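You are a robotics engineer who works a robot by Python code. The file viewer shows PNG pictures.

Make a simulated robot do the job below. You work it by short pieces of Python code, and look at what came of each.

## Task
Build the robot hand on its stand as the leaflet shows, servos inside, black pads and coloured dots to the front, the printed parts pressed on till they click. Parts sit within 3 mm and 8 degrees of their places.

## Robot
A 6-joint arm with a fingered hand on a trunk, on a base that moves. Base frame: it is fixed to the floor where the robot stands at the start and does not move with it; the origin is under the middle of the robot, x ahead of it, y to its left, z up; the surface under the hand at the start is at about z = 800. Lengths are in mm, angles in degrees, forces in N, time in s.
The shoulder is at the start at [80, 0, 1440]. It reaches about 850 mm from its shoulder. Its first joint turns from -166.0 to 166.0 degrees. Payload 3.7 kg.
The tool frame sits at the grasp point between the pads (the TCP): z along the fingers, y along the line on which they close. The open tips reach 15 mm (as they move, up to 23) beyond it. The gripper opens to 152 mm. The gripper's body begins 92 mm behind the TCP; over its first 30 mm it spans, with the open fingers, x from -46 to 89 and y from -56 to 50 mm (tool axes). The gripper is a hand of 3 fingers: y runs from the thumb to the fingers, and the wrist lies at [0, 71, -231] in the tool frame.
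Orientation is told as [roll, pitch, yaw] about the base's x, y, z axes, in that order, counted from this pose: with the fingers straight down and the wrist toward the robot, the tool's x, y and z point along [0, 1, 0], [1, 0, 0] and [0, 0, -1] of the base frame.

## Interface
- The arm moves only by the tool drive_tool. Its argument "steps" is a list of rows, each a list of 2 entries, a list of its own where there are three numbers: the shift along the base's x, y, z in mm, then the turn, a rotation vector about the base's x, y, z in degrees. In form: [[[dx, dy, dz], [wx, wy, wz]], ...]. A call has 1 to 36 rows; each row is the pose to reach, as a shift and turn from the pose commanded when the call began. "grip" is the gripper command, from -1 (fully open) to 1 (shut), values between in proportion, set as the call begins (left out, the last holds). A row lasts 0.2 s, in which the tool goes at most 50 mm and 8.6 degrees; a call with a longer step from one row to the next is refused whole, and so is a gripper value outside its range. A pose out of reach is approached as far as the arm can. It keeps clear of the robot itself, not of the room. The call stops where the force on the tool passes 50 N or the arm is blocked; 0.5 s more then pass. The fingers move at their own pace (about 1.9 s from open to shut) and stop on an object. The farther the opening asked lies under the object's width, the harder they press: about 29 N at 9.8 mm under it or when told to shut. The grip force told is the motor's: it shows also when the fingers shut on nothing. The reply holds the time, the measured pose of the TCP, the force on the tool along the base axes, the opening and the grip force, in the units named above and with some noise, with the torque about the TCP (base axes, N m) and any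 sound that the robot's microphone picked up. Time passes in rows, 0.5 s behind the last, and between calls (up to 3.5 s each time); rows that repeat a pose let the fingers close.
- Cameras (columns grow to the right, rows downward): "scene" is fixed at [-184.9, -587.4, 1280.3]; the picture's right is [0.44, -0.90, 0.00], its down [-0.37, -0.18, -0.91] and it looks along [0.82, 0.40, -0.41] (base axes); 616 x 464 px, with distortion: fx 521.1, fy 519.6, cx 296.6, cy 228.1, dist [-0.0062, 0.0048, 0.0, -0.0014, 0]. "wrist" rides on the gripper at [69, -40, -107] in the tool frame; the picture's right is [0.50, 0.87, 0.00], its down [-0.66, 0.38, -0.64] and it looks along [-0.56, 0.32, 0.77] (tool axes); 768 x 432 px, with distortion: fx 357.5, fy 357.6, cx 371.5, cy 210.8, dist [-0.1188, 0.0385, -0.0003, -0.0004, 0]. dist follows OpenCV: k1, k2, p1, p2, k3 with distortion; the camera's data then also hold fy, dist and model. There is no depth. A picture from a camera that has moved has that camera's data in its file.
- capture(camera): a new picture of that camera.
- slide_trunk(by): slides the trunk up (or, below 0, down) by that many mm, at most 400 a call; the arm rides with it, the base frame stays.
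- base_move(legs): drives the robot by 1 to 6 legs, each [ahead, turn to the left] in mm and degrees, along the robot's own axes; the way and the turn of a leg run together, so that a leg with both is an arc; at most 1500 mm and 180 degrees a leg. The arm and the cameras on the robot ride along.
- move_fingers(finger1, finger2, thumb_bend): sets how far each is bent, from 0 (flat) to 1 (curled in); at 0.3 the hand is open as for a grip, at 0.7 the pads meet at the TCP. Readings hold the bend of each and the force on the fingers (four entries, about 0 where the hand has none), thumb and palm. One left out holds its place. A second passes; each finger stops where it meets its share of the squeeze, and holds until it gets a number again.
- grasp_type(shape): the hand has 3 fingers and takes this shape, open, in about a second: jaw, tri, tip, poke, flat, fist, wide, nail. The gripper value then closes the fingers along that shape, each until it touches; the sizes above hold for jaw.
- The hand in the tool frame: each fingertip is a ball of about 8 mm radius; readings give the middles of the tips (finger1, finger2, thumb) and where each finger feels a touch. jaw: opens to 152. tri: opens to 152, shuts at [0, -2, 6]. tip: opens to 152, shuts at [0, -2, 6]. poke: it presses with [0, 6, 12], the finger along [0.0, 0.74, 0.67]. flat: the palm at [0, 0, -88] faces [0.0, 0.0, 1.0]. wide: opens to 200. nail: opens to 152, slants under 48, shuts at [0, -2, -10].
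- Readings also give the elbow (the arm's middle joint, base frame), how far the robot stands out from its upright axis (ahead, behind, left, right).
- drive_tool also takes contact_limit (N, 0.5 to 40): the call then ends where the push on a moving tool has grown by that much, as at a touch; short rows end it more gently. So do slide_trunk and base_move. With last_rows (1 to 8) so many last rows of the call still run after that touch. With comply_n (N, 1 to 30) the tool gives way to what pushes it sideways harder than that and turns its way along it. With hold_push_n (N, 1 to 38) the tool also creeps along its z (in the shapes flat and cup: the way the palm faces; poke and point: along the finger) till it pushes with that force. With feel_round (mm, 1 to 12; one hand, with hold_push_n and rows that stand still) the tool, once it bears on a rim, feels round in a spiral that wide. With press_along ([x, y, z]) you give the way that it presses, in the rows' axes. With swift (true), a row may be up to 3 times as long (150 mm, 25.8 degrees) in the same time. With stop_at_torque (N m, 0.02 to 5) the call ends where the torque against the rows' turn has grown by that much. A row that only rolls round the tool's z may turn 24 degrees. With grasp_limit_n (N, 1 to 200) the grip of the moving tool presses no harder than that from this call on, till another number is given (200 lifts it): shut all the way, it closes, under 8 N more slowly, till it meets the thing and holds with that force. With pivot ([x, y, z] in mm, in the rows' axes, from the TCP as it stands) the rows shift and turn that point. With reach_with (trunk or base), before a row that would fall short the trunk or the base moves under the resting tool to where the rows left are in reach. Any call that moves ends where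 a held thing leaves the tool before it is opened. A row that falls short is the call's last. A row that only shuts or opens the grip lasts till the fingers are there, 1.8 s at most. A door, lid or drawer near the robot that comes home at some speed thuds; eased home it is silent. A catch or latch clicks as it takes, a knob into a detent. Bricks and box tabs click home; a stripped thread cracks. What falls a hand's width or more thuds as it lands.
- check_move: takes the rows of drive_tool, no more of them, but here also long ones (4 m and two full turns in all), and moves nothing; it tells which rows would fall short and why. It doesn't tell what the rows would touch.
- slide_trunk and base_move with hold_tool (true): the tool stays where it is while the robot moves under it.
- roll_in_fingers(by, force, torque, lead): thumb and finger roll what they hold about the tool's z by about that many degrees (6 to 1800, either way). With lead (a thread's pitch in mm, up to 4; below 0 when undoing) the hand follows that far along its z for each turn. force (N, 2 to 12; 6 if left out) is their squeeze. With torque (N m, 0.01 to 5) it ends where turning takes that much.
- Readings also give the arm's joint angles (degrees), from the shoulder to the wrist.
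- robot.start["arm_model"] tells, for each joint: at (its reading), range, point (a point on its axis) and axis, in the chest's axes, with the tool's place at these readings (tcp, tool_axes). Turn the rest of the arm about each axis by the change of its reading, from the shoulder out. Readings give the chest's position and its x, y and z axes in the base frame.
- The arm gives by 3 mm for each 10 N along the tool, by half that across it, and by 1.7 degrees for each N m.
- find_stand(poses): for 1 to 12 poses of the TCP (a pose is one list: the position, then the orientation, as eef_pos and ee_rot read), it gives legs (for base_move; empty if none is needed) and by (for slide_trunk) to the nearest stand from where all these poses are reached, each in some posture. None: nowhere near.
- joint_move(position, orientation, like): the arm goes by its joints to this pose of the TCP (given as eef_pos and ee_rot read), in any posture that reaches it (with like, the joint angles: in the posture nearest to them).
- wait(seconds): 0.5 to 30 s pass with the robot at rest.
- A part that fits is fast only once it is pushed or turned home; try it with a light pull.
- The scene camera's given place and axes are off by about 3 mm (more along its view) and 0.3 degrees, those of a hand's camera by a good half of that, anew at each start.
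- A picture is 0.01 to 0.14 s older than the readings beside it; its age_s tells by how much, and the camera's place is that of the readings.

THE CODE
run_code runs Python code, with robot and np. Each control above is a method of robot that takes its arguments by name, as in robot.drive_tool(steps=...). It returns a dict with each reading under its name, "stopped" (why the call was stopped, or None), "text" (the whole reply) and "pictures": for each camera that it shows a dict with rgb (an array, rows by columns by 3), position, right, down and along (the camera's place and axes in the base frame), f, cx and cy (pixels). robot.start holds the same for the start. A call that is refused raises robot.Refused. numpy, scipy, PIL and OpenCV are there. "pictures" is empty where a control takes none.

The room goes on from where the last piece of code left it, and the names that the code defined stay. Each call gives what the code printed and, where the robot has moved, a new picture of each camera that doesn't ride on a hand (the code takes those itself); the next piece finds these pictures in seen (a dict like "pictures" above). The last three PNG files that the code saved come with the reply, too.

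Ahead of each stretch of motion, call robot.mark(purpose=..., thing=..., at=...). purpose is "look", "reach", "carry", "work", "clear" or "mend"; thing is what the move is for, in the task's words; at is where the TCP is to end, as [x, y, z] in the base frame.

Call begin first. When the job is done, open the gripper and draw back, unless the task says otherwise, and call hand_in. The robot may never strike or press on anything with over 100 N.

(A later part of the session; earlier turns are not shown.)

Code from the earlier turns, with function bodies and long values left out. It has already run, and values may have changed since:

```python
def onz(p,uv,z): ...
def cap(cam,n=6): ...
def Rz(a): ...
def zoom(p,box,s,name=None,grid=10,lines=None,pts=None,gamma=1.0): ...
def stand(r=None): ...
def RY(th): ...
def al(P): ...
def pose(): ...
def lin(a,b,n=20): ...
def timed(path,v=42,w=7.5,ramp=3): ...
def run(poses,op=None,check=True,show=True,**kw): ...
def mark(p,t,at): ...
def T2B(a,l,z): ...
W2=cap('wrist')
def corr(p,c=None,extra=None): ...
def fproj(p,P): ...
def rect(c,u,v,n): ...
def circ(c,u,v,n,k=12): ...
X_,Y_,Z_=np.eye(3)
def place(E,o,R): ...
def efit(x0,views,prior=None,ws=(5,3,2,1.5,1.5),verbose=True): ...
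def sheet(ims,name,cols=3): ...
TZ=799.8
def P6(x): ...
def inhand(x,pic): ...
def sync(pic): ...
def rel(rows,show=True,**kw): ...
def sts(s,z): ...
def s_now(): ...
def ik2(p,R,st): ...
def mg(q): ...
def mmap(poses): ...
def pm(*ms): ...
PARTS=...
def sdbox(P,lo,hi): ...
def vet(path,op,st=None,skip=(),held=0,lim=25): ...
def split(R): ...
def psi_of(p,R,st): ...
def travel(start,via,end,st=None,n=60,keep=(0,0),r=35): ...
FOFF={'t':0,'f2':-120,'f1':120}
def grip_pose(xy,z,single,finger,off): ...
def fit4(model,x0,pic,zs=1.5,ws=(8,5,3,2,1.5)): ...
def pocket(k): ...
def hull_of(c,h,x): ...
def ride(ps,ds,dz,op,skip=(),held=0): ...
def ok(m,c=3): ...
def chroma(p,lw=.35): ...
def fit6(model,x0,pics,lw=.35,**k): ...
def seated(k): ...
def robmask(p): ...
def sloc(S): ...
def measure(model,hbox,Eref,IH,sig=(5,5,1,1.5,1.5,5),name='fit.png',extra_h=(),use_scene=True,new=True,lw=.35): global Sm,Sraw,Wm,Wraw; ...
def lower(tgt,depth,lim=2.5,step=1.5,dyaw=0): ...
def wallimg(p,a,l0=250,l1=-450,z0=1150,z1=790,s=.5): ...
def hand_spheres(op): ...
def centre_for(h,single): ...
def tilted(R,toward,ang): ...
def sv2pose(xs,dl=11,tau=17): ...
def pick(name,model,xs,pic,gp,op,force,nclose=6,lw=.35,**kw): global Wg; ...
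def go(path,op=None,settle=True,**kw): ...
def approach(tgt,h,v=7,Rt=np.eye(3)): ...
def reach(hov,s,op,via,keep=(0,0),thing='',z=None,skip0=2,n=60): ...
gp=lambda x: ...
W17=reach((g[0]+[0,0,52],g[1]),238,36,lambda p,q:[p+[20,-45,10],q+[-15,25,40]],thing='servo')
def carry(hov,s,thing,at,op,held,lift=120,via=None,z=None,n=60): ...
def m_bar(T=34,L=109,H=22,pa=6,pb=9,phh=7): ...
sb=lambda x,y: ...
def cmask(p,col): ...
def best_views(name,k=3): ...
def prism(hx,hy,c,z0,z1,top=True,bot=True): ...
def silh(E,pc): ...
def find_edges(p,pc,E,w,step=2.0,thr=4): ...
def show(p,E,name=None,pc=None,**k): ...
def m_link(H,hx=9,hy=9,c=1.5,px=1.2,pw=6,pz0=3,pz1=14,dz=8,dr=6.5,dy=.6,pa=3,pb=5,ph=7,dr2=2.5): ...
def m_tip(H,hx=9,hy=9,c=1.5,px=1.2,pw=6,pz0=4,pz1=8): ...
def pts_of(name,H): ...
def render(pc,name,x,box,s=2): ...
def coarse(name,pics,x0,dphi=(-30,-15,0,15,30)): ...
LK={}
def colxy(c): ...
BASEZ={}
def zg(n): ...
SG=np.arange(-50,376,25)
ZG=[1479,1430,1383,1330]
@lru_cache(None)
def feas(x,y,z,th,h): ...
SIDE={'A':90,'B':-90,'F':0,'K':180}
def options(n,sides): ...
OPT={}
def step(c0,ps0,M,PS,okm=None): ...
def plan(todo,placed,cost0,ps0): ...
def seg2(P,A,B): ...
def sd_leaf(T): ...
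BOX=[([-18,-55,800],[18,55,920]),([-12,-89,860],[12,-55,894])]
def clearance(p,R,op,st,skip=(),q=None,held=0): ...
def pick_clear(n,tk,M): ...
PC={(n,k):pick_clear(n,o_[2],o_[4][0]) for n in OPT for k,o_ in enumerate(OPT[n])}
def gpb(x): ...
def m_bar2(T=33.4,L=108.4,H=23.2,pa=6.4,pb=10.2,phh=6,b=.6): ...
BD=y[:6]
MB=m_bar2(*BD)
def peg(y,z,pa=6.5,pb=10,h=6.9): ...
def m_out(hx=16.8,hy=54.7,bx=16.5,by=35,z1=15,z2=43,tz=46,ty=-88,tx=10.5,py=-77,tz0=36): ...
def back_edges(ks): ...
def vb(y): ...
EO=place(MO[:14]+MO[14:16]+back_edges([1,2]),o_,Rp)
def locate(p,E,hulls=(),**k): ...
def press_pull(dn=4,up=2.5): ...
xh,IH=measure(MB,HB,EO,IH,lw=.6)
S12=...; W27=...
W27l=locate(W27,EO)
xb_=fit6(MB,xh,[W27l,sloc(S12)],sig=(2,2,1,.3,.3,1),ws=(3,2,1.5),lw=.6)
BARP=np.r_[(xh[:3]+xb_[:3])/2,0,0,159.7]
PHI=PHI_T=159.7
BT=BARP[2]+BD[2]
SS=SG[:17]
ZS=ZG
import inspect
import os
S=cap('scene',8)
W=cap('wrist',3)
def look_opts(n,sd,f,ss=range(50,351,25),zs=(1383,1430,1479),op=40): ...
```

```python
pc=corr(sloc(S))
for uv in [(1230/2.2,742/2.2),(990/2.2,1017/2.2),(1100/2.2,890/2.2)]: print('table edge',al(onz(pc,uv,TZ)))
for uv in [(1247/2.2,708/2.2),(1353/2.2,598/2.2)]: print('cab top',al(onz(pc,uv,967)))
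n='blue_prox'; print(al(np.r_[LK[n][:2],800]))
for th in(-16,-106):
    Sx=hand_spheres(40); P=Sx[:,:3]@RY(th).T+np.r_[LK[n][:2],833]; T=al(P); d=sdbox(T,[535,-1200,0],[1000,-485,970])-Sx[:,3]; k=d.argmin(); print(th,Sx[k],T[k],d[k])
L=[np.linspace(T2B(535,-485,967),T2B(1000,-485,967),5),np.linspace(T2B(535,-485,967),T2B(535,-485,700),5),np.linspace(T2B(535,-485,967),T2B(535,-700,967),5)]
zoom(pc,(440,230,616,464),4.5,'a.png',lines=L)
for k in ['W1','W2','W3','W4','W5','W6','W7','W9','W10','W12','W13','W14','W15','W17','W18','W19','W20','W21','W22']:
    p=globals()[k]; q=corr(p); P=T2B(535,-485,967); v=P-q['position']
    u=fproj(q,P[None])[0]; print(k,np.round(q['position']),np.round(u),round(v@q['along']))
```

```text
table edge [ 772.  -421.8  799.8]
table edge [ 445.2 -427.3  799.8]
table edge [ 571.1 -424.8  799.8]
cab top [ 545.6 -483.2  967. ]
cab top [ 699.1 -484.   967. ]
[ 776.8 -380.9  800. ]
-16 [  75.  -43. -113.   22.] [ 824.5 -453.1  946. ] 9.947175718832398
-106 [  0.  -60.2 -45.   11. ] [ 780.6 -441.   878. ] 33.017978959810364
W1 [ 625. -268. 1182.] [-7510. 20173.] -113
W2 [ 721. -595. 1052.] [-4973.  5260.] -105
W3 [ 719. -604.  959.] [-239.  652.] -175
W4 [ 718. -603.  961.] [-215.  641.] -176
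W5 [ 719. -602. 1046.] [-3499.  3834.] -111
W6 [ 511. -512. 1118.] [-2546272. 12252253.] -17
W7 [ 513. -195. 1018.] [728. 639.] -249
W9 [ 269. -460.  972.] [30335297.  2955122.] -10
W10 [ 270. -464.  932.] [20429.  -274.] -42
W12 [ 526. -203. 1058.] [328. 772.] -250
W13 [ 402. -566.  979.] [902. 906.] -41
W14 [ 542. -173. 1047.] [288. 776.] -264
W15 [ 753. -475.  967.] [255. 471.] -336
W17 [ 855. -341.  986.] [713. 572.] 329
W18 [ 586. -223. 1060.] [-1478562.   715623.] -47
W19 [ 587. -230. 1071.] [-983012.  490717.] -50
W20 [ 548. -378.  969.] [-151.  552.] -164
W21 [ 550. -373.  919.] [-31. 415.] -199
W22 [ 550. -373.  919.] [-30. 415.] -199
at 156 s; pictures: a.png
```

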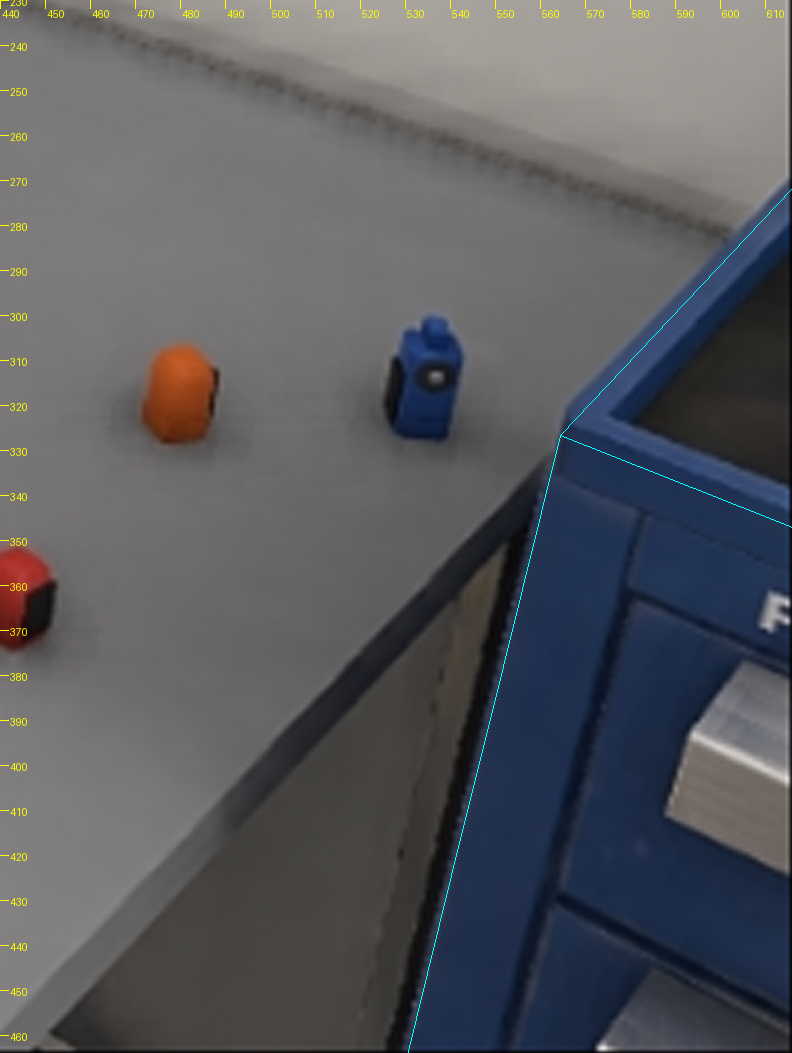

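```python
L=[np.linspace(T2B(545,-484,967),T2B(900,-484,967),12),np.linspace(T2B(545,-484,967),T2B(545,-484,750),8),np.linspace(T2B(450,-426,TZ),T2B(900,-420,TZ),12)]
ims=[]
for k in ['W0','W1','W2','W5','W15','W17']:
    q=corr(globals()[k]); LL=[]
    for l in L:
        v=(l-q['position']); c=(v@q['along'])/np.linalg.norm(v,axis=1); 
        if (c>.55).sum()>1: LL.append(l[c>.55])
    ims.append(zoom(q,(0,0,768,432),1,None,grid=0,lines=LL))
sheet(ims,'a.png',2)
```

```text
at 156 s; pictures: a.png
```

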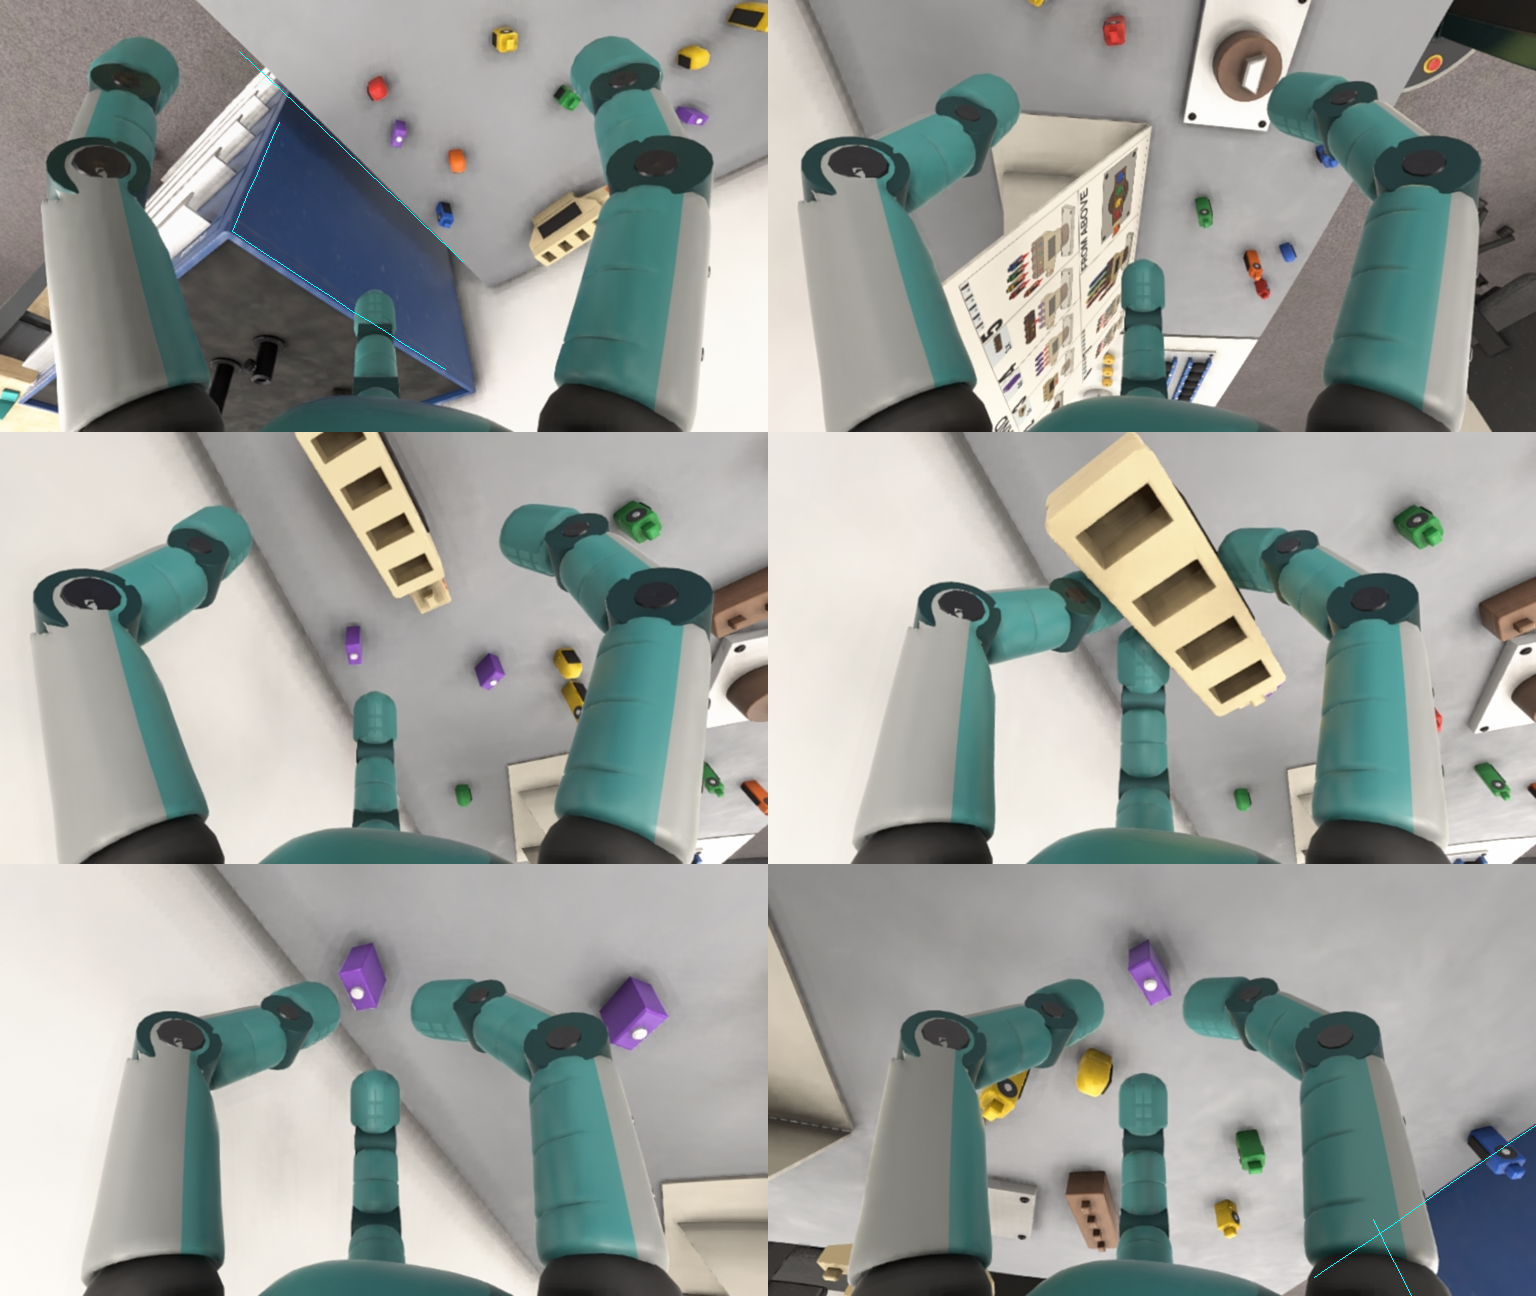

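```python
n='blue_prox'
hov=grip_pose(LK[n][:2],800+zg(n)+42,LK[n][2]+SIDE['F'],'f2',1.8)
W=reach(hov,280,40,lambda p,q:[p+[-5,-110,12]],keep=(10,0),thing='blue proximal link')
x0=np.r_[LK[n][:2],TZ,0,0,LK[n][2]]
zoom(W,(0,0,768,432),1.5,'b.png',grid=50)
show(W,place(m_link(LK[n][3]),*P6(x0)),'a.png',size=800,pad=25)
```

```text
turn -55 lean 0
vet: joint margin 6, largest joint step 2, {'cab': 24, 'built': 22}
ride {'cab': 13, 'blue_prox': 19}
t 158.7 pos [446.3, -553.6, 874.9] rot [0.1, -0.1, 164.5] F [0.6, -0.9, -0.7] T [0.0, -0.01, 0.01] w 38.7 gf 0.0 ff [0.0, 0.0, 0.0, 0.0, 0.0, 0.0] stop None
   >> ["joints allow a turn about the tool's z of: [40.0, -50.0]"]
t 160.8 pos [602.5, -622.2, 875.6] rot [0.2, -0.1, 164.6] F [-0.2, 0.2, 0.8] T [0.01, 0.0, 0.02] w 38.7 gf 0.0 ff [0.0, 0.1, 0.1, 0.1, 0.0, 0.1] stop None
stand [ 304.7 -121.7  -23.4 1382.6] [303.7, -121.5, -23.4] [543.0, 268.0, 304.0, 428.0]
at 161 s; pictures: scene, b.png, a.png
```

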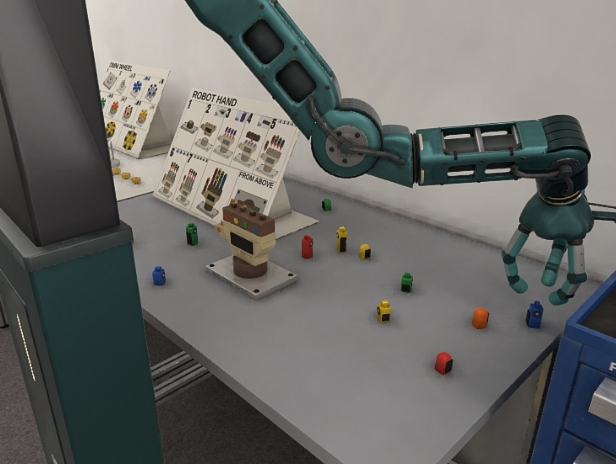

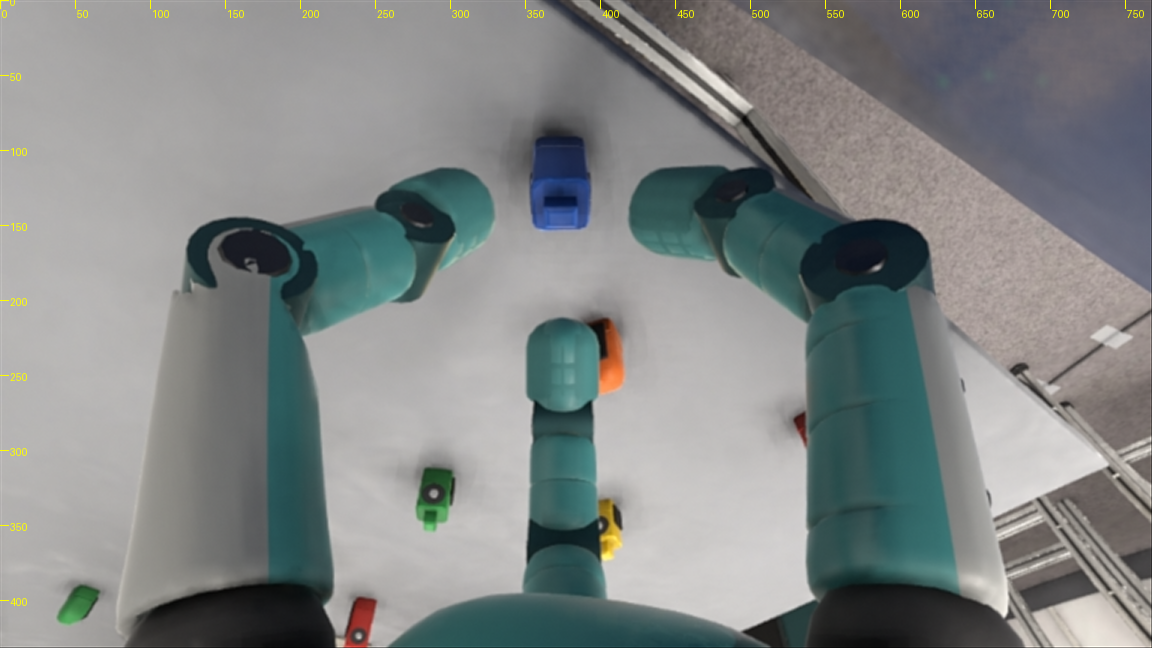

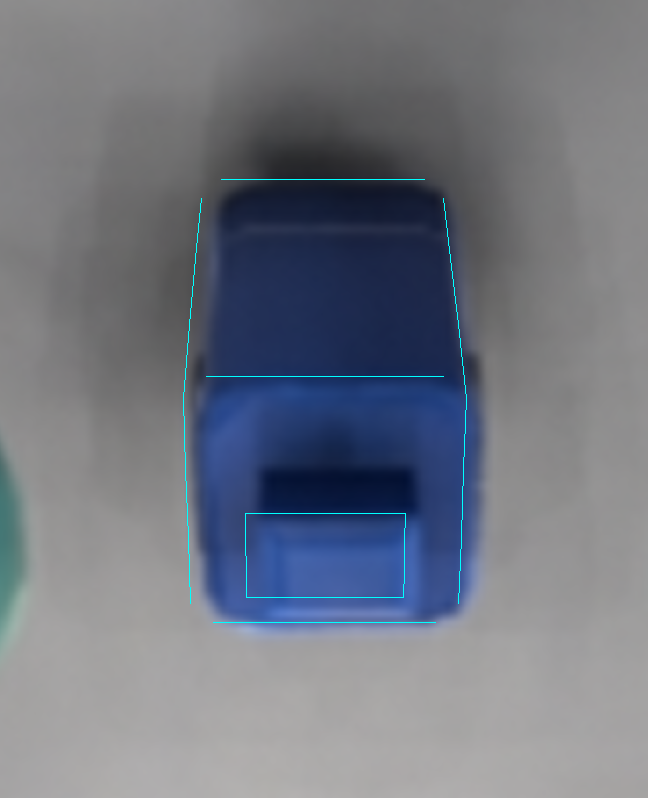

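```python
W28=W; S13=cap('scene',12)
ims=[zoom(W,(340,80,410,165),8,None,gamma=.6),zoom(S13,(518,292,552,334),16,None,gamma=.7),zoom(W,(265,300,315,362),11,None,gamma=.7),zoom(W2,(590,50,680,130),6.5,None,gamma=.7),zoom(W17,(690,250,768,330),7,None,gamma=.7),zoom(W27,(60,30,160,110),6,None,gamma=.7)]
sheet(ims,'a.png',3)
```

```text
at 161 s; pictures: a.png
```

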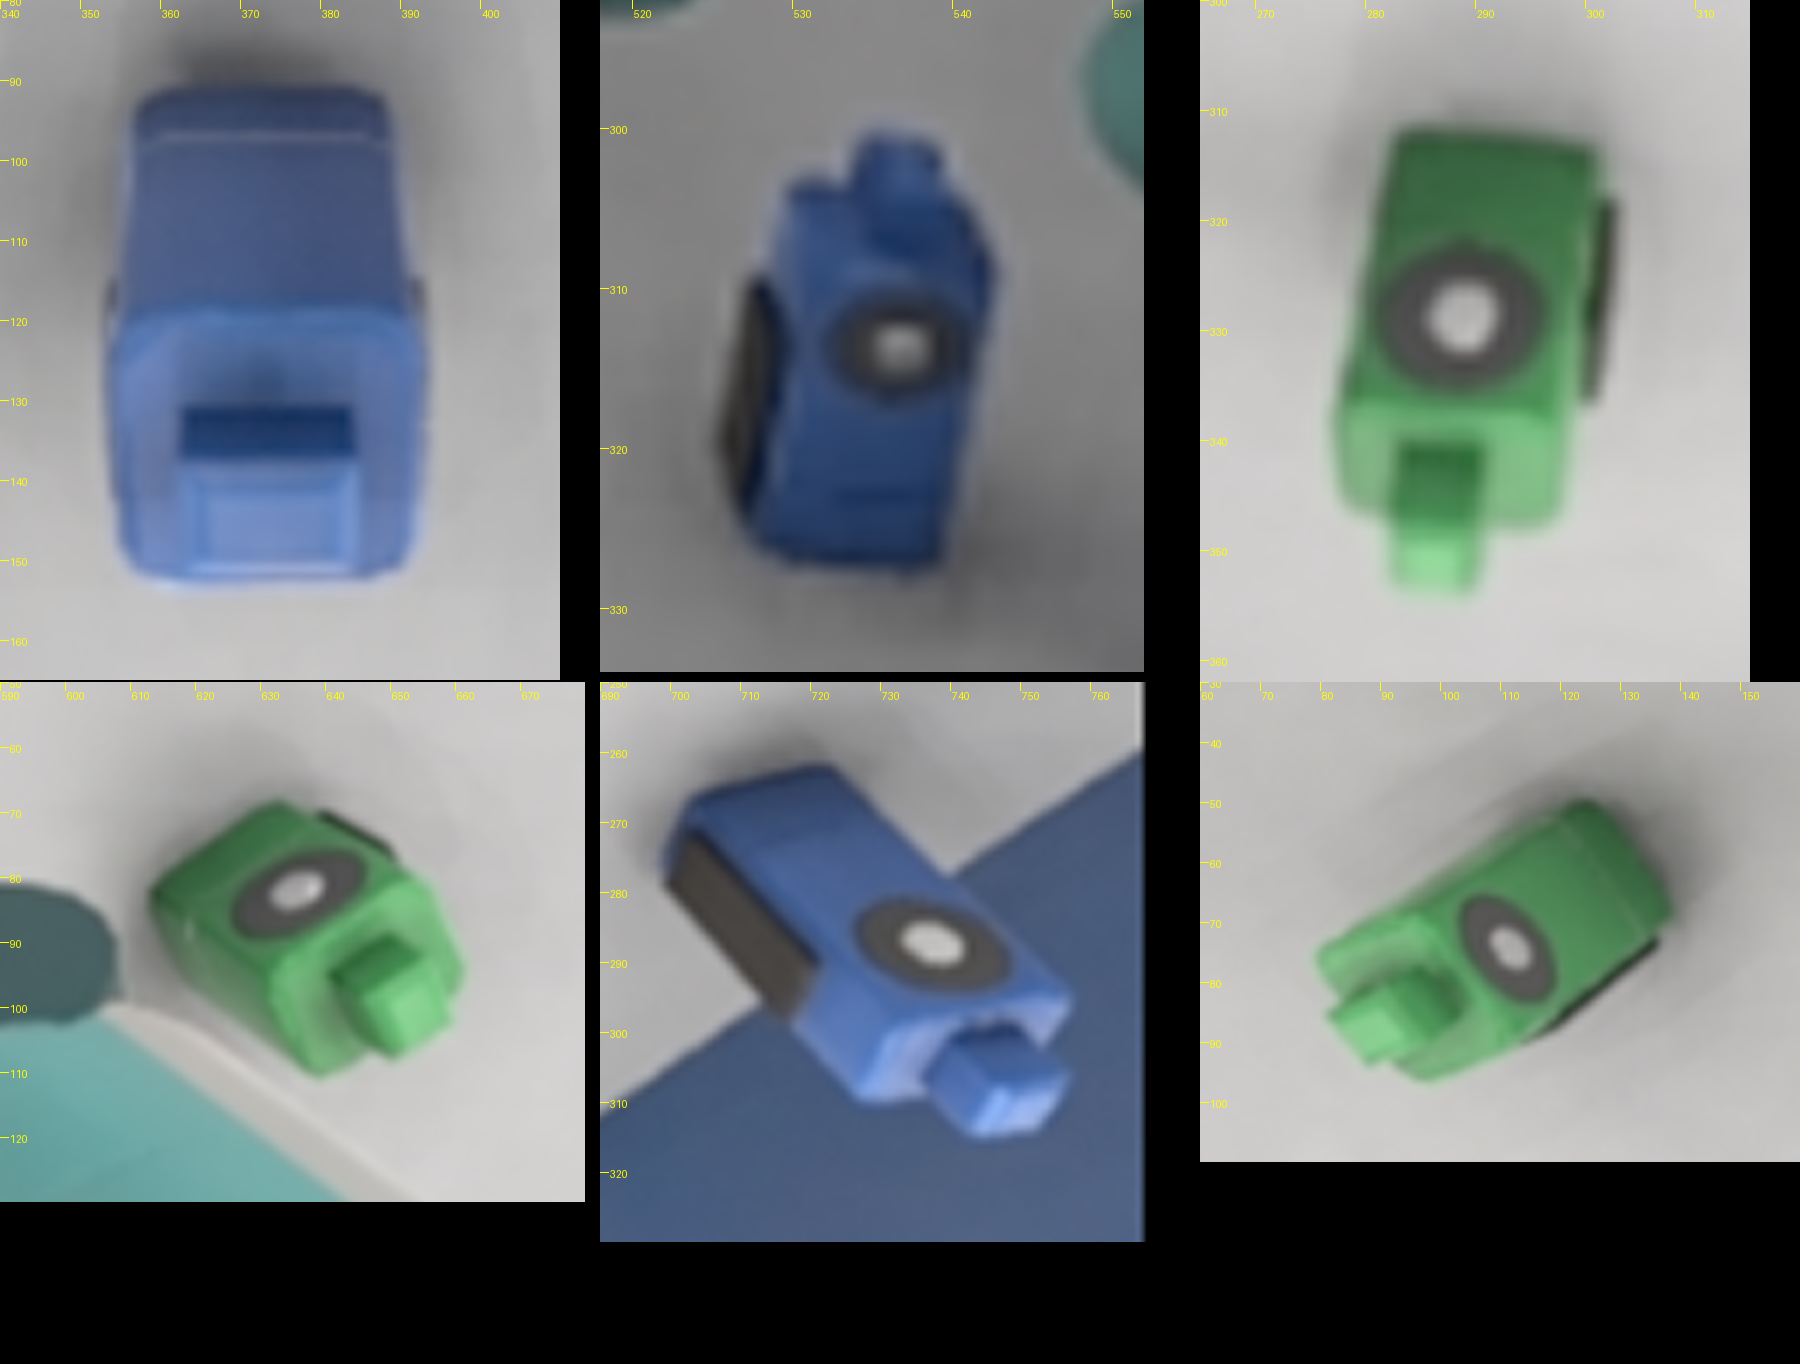

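```python
def rring(hx,hy,r,k=3):
    V=[];
    for j,(sx,sy) in enumerate(((1,1),(-1,1),(-1,-1),(1,-1))):
        for a in np.linspace(0,np.pi/2,k)+j*np.pi/2: V.append((sx*(hx-r)+r*np.cos(a),sy*(hy-r)+r*np.sin(a)))
    V=np.array(V); d=np.roll(V,-1,0)-V; N=np.c_[d[:,1],-d[:,0],0*d[:,0]]; return V,N/np.linalg.norm(N,axis=1,keepdims=True)
def m_link2(H,hx=9,hy=9,r=3,px=1.2,pw=6,pz0=4,pz1=8,dz=7.5,dr=6.5,dy=.5,dr2=2.6,pa=6.5,pb=10,ph=6.9,b=.3,top=True):
    V,N=rring(hx,hy,r); E=[]
    for i in range(len(V)):
        a,c=V[i],V[(i+1)%len(V)]; n=N[i]
        E.append((np.r_[a,0],np.r_[c,0],n,n))
        E.append((np.r_[a,H-b]-n*b,np.r_[c,H-b]-n*b,n,Z_) if i%3==2 else (np.r_[a,H-b]-n*b,np.r_[c,H-b]-n*b,2*n,2*Z_))
        E.append((np.r_[a,1],np.r_[a,H-1.5],2*n,2*N[i-1]))
    E+=rect([hx+px,0,(pz0+H-pz1)/2],Y_*pw,Z_*(H-pz1-pz0)/2,X_)
    for s in(1,-1): E+=circ([0,s*(hy+dy),H-dz],X_*dr,Z_*dr,s*Y_,14)+circ([0,s*(hy+dy+.4),H-dz],X_*dr2,Z_*dr2,s*Y_,8)
    return E+(peg(0,H,pa,pb,ph) if top else [])
PN=['hx','hy','r','px','pw','pz0','pz1','dz','dr','dy','dr2','pa','pb','ph']; P0=np.array([9,9,3,1.2,6,4,8,7.5,6.5,.5,2.6,6.5,10,6.9])
def init(name,pic):
    x=coarse(name,[pic],np.array(LK[name]),dphi=(0,)); return np.r_[x[:2],TZ,0,0,LK[name][2]]
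VW=[('blue_prox',W28),('blue_prox',S13),('blue_prox',W17),('green_prox',W27),('green_mid',W2),('green_mid',W28)]
XS=[]
for nme,p in VW:
    x=np.r_[LK[nme][:2],TZ,0,0,LK[nme][2]]
    x=fit6(m_link2(LK[nme][3]),x,[p],sig=(5,5,1,.05,.05,8),ws=(6,4,3,2,1.5),lw=.6); XS.append(x); print(nme,x)
sheet([show(p,place(m_link2(LK[nme][3]),*P6(x)),size=560,pad=8,gamma=.7) for (nme,p),x in zip(VW,XS)],'a.png')
```

```text
fit [(102, 0.2)]
blue_prox [ 603.6 -620.6  802.9    0.    -0.   105.7]
fit [(64, 0.21)]
blue_prox [ 603.2 -619.   799.8   -0.     0.   108.6]
fit [(135, 0.3)]
blue_prox [ 606.6 -615.6  801.9    0.     0.    97.8]
fit [(97, 0.46)]
green_prox [618.   47.4 808.4  -0.    0.  178.7]
fit [(100, 0.21)]
green_mid [ 624.5 -410.6  803.    -0.     0.   187.2]
fit [(73, 0.31)]
green_mid [ 623.3 -414.7  804.6   -0.     0.   186.9]
at 161 s; pictures: a.png
```

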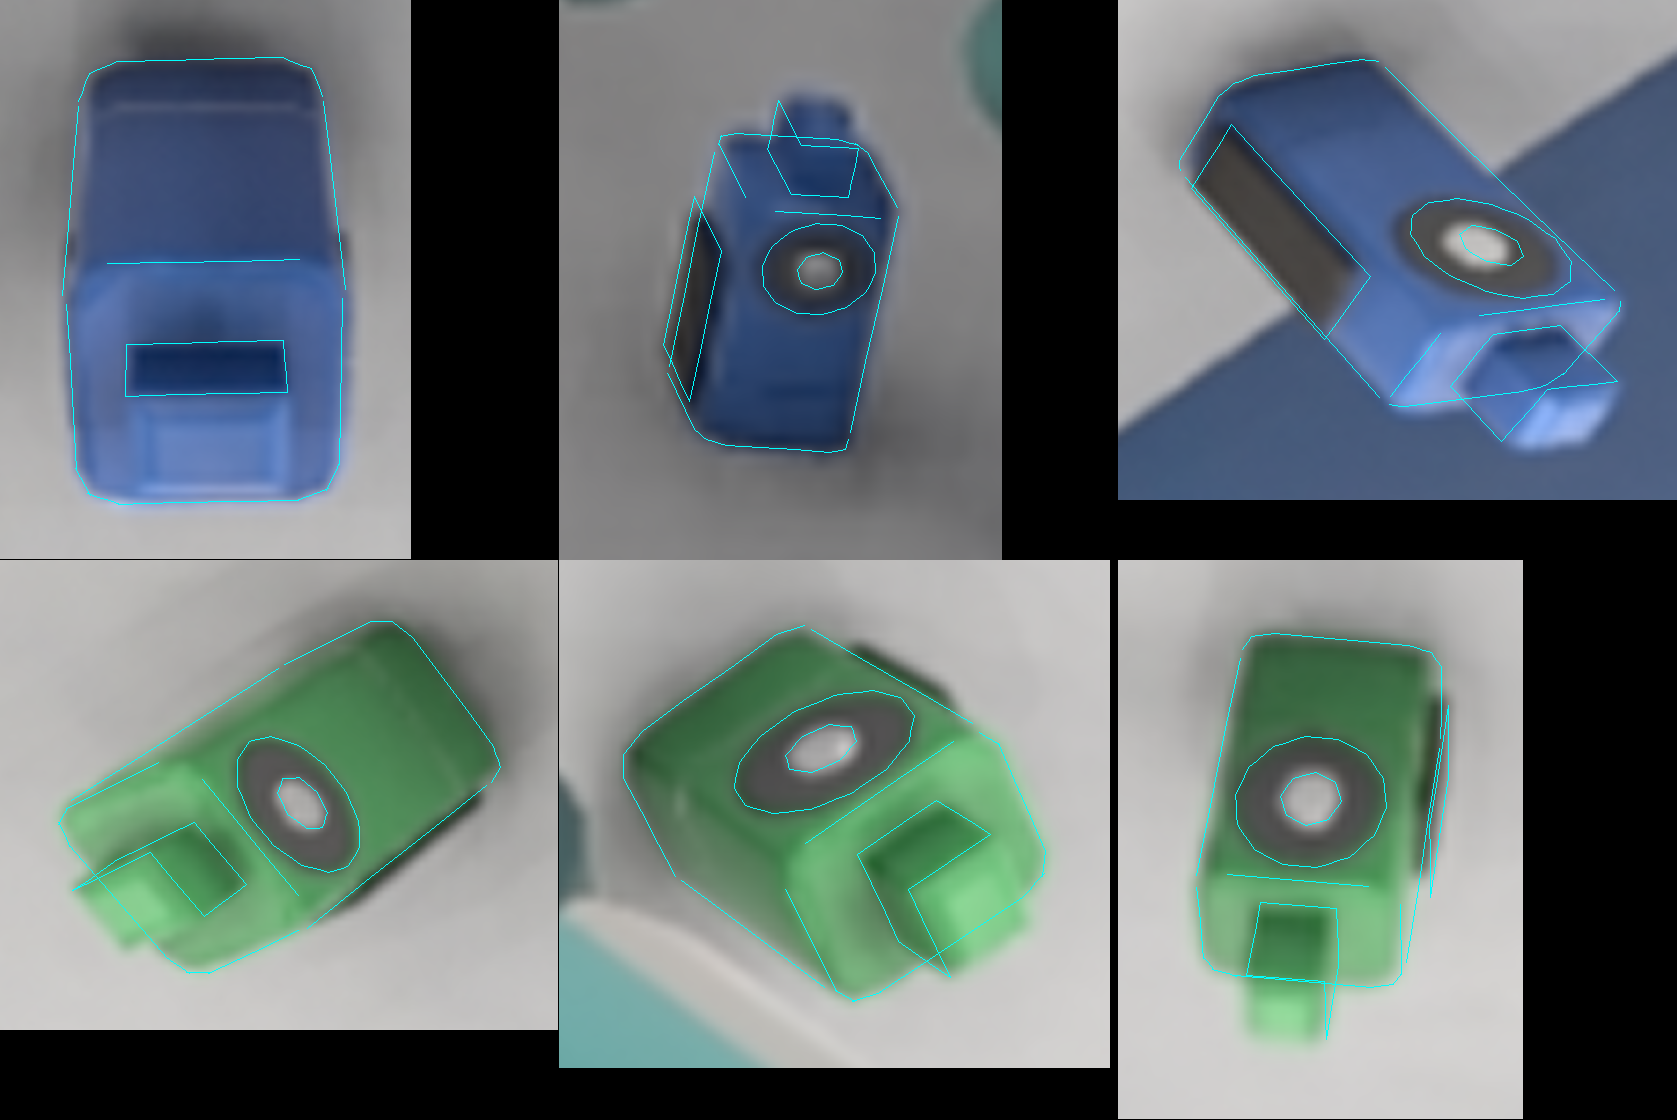

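```python
HN=['blue_prox','green_prox','green_mid']
CP=[chroma(p,.6) for _,p in VW]; PCs=[corr(p) for _,p in VW]
def unp(y): return dict(zip(PN,y[:14])),dict(zip(HN,y[14:17])),y[17:].reshape(-1,4)
def vws(y):
    d,Hs,X=unp(y); M={k:np.array([[*e] for e in m_link2(Hs[k],**d)],float) for k in HN}; out=[]
    for (nme,_),cp,pc_,x in zip(VW,CP,PCs,X):
        E=M[nme]@Rz(x[3]).T; E[:,:2]+=x[:3]; out.append((cp,pc_,E))
    return out
y0=np.r_[P0,[LK[k][3] for k in HN],np.array([[x[0],x[1],x[2],x[5]] for x in XS]).ravel()]
def pri(y):
    d,Hs,X=unp(y); return np.r_[(y[:14]-P0)/2*.5,(X[:,2]-TZ)/.4,(X[0,3]-X[1,3])/3,(X[0,3]-X[2,3])/3,(X[4,3]-X[5,3])/3,(y[11:14]-P0[11:14])/.3]
y=efit(y0,vws,pri,ws=(3,2.5,2,1.5,1.5))
d,Hs,X=unp(y); print({k:round(float(v),2) for k,v in d.items()},Hs); print(X)
sheet([show(p,E,size=560,pad=8,gamma=.7) for (nme,p),(_,_,E) in zip(VW,vws(y))],'a.png')
```

```text
fit [(90, 0.15), (64, 0.17), (139, 0.17), (94, 0.22), (92, 0.19), (68, 0.27)]
{'hx': 9.2, 'hy': 9.6, 'r': 4.05, 'px': 0.19, 'pw': 7.09, 'pz0': 0.65, 'pz1': 9.58, 'dz': 8.15, 'dr': 6.82, 'dy': -0.74, 'dr2': 2.67, 'pa': 6.68, 'pb': 9.92, 'ph': 7.23} {'blue_prox': np.float64(34.05740805869168), 'green_prox': np.float64(38.4989832914946), 'green_mid': np.float64(24.7973008923622)}
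[[ 603.2 -619.3  799.7  105.5]
 [ 602.9 -618.9  799.8  108. ]
 [ 603.9 -618.5  799.9  103.7]
 [ 617.4   53.8  799.8  178.3]
 [ 623.2 -408.2  799.8  186.2]
 [ 623.4 -406.8  799.8  187. ]]
at 161 s; pictures: a.png
```

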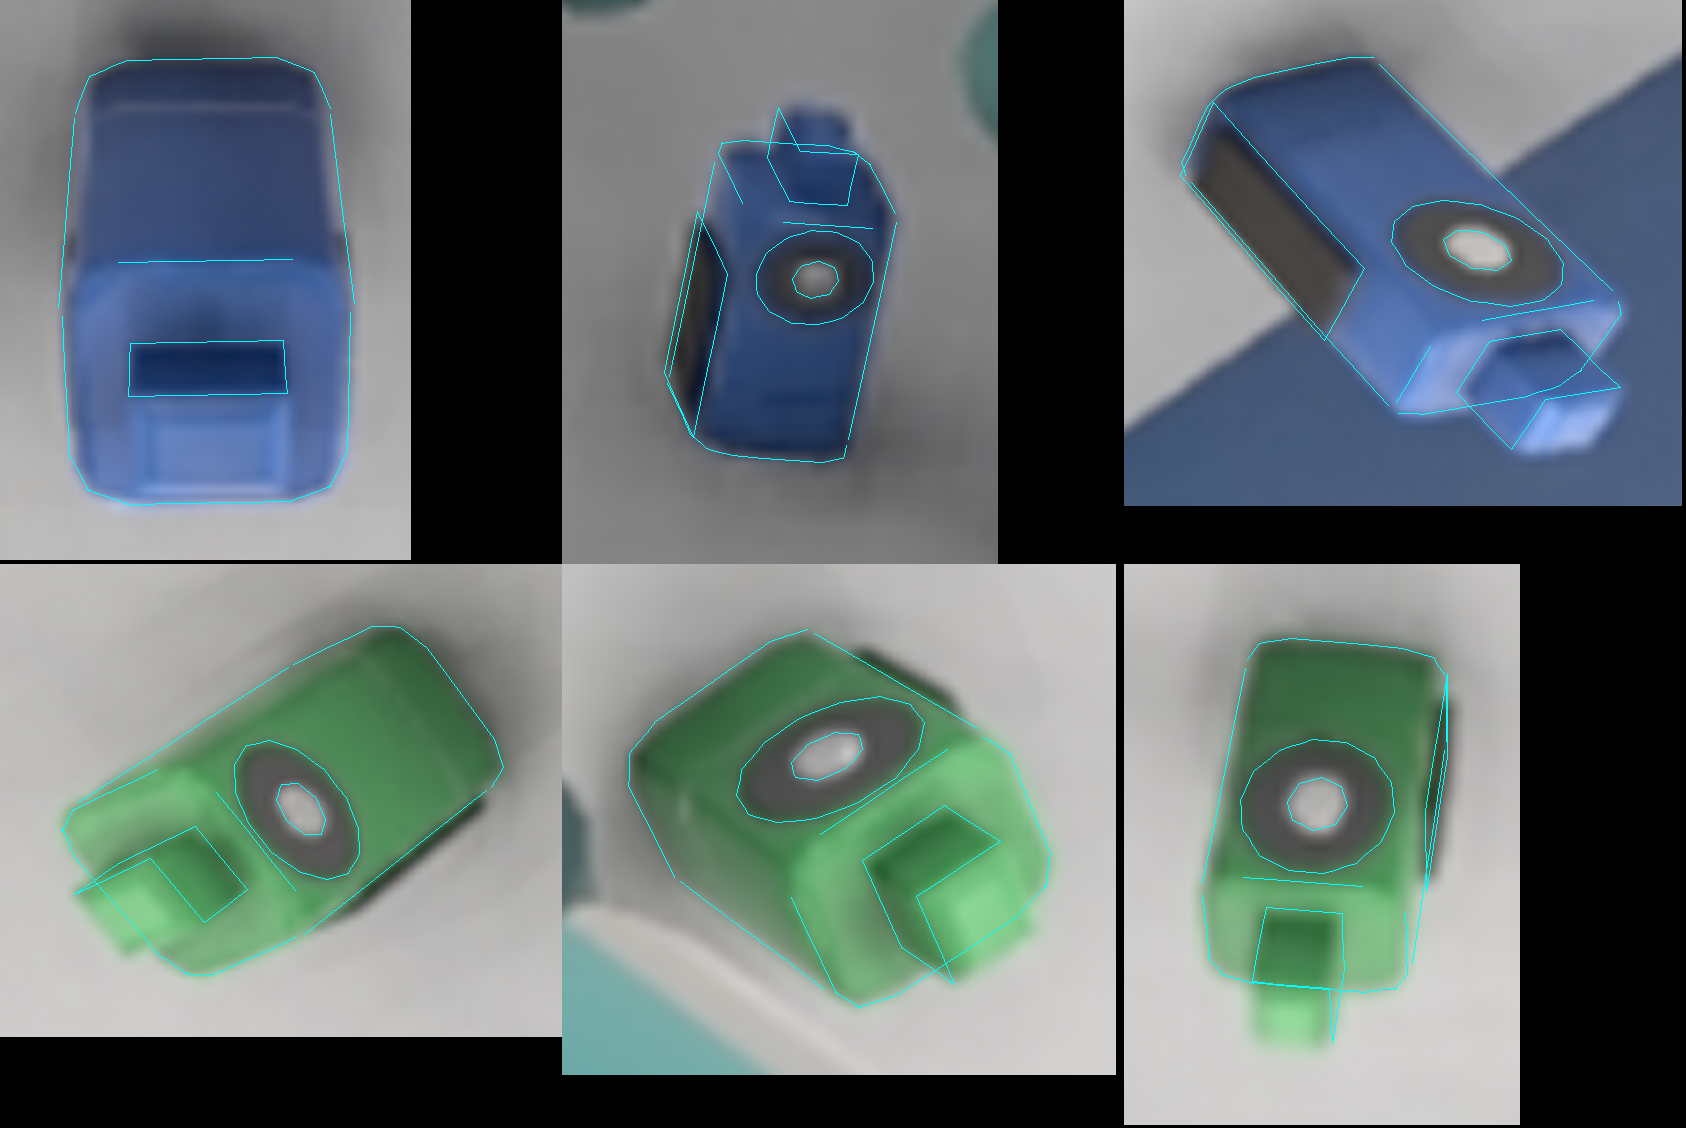

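```python
def luma(p,cw=.25):
    q=dict(p); a=p['f32']; Y=a@[.299,.587,.114]; q['lin']=np.stack([(a[...,0]-Y)*cw,(a[...,2]-Y)*cw,Y*1.7],-1); q['mask']=robmask(p); return q
CP=[luma(p) for _,p in VW]
P0=np.array([8.8,8.8,3,1.2,6,4,9,8,6.8,.4,2.6,6.5,10,6.9]); SG_=np.array([2,2,.5,.3,1,1,2,2,2,.15,2,.3,.3,.3])
def pri(y):
    d,Hs,X=unp(y); return np.r_[(y[:14]-P0)/SG_,(X[:,2]-TZ)/.4,(X[0,3]-X[1,3])/3,(X[0,3]-X[2,3])/3,(X[4,3]-X[5,3])/3]
y1=y.copy(); y1[:14]=P0
y=efit(y1,vws,pri,ws=(2.5,2,1.5,1.5,1.2))
d,Hs,X=unp(y); print({k:round(float(v),2) for k,v in d.items()},Hs); print(X)
sheet([show(p,E,size=560,pad=8,gamma=.7) for (nme,p),(_,_,E) in zip(VW,vws(y))],'a.png')
```

```text
fit [(87, 0.18), (64, 0.16), (134, 0.18), (90, 0.22), (93, 0.22), (66, 0.22)]
{'hx': 9.05, 'hy': 9.55, 'r': 3.7, 'px': 0.32, 'pw': 7.19, 'pz0': 1.2, 'pz1': 10.0, 'dz': 8.09, 'dr': 6.9, 'dy': -0.42, 'dr2': 2.67, 'pa': 6.65, 'pb': 9.94, 'ph': 7.14} {'blue_prox': np.float64(34.26452666687426), 'green_prox': np.float64(40.197955233127324), 'green_mid': np.float64(25.02139919731425)}
[[ 603.2 -619.4  799.8  105.4]
 [ 602.7 -618.9  799.8  107.8]
 [ 604.  -618.4  799.9  104.1]
 [ 617.7   52.6  799.8  177.4]
 [ 623.3 -408.2  799.8  186.1]
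 [ 623.6 -407.   799.8  185.4]]
at 161 s; pictures: a.png
```

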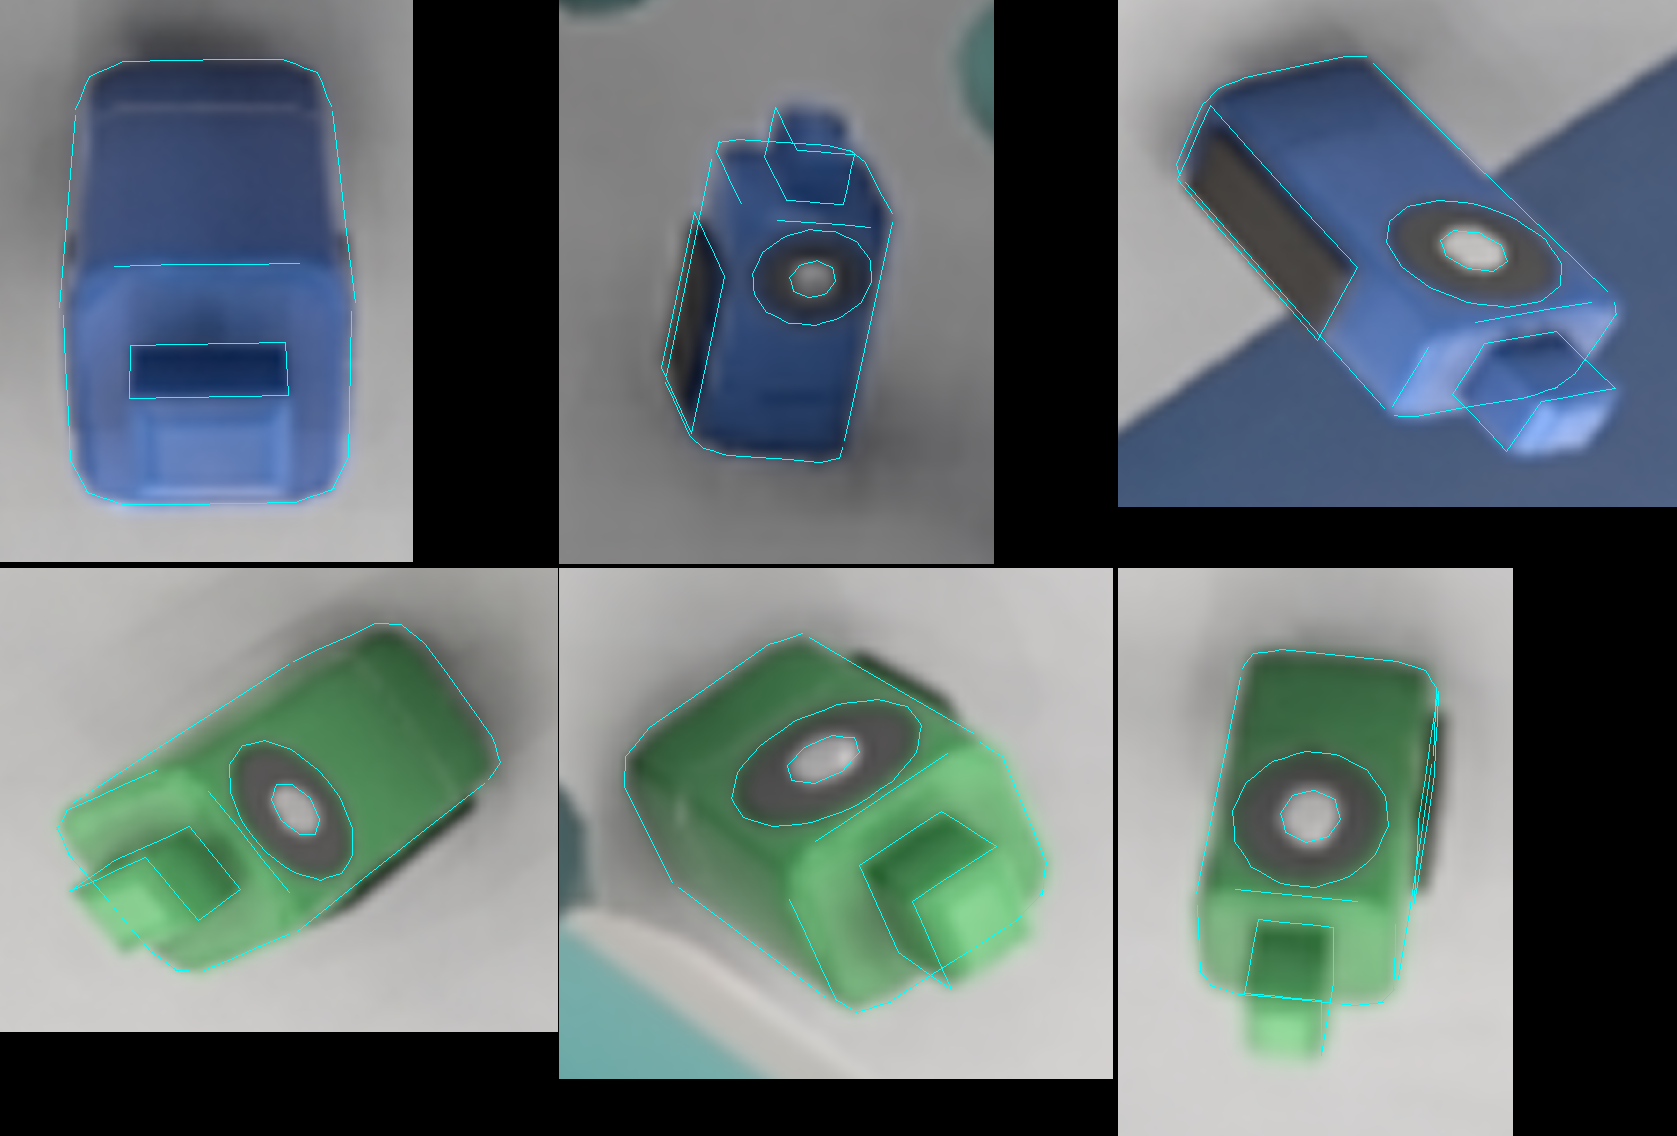

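```python
LP=dict(hx=9,hy=9,r=3.3,px=1.2,pw=6.5,pz0=3.5,pz1=9.5,dz=8.1,dr=6.85,dy=.3,dr2=2.67,pa=6.6,pb=10,ph=7)
HH={k:float(v[3]) for k,v in LK.items()}; HH.update(blue_prox=34.1,green_prox=39.5,green_mid=25.)
LK['green_prox']=(617.3,53.5,178,39.5); LK['green_mid']=(623.3,-407.6,186,25.)
def ML(n): return m_link2(HH[n],**LP)
def gpl(n,sd,f,off=1.8): return lambda x: grip_pose(x[:2],x[2]+HH[n]-1,x[5]+SIDE[sd],f,off)
n='blue_prox'
xs=fit6(ML(n),[603.2,-619.3,TZ,0,0,105.4],[W28],sig=(5,5,.3,.05,.05,8),ws=(3,2,1.5),lw=.8); print(xs)
_f6=fit6
def pick(name,model,xs,pic,gp,op,force,nclose=6,lw=.8,**kw):
    global Wg,Wp,XG
    sync(pic); g=gp(xs); a=(g[0]+[0,0,18],g[1]); vet(lin(pose(),a,4)+lin(a,g,3),op,skip=(name,))
    m=(a[0]+[0,0,max(3,.35*(pose()[0][2]-a[0][2]))],a[1])
    r=run(timed(lin(pose(),m)+lin(m,a),v=16,ramp=2)+[a],op=op,show=False,**kw); assert not r['stopped'],r['stopped']
    Wp=W=cap('wrist',2); xs=fit6(model,xs,[W],sig=(10,10,.5,.05,.05,20),ws=(6,4,2,1.5),lw=lw); sync(W); g=gp(xs); print('seen',xs,'shift',g[0]-pose()[0])
    assert np.linalg.norm((g[0]-pose()[0])[:2])<5 and abs(xs[2]-TZ)<4
    im=show(W,place(model,*P6(xs)),size=600,pad=25)
    m=(g[0]+[0,0,10],g[1])
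    r=run(timed(lin(pose(),m)+lin(m,g),v=7,ramp=1),check=False,show=False,**kw); assert not r['stopped'],r['stopped']
    r=rel([[0,0,0]]*nclose,op=0,grasp_limit_n=force); print(r['fingertips'],r['bend'])
    Wg=cap('wrist',3)
    XG=xh=fit6(model,xs,[Wg],sig=(3,3,.7,1,1,8),ws=(9,7,4,3,2,1.5),lw=lw); I=inhand(xh,Wg); print('held',xh,I[0])
    sheet([im,show(Wg,place(model,*P6(xh)),size=600,pad=25)],'pick.png'); PARTS.pop(name,None)
    return I
g=gpl(n,'F','f2')(xs); mark('reach','blue proximal link',g[0])
IH=pick(n,ML(n),xs,W28,gpl(n,'F','f2'),40,12,contact_limit=6)
```

```text
fit [(100, 0.27)]
[ 603.5 -620.   801.3    0.    -0.   105.5]
vet: joint margin 30, largest joint step 2, {'table': 19, 'cab': 9}
fit [(116, 0.28)]
seen [ 605.7 -620.   801.3    0.     0.   104.7] shift [  0.7  -0.3 -17.3]
t 165.9 pos [604.3, -623.6, 833.2] rot [0.0, 0.0, 165.0] F [0.0, -0.3, 1.0] T [-0.02, 0.0, 0.04] w 17.7 gf 8.2 ff [8.0, 6.0, 0.1, 0.1, 7.5, 0.0] stop None
   >> ['mean force: [-0.12, 0.03, 0.27]', 'touch: [[9.3, 4.8, 5.8], [-10.0, 6.4, 7.9], [1.5, -9.2, 6.8]]', "joints allow a turn about the tool's z of: [40.0, -30.0]"]
[[14.6, 7.9, 5.9], [-13.5, 7.5, 6.2], [0.2, -16.2, 6.4]] [0.66, 0.66, 0.65]
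fit [(79, 0.52)]
held [ 604.9 -620.6  804.9    5.2    0.2  104.8] [-1.9  0.4 29.7]
at 166 s; pictures: scene, pick.png
```

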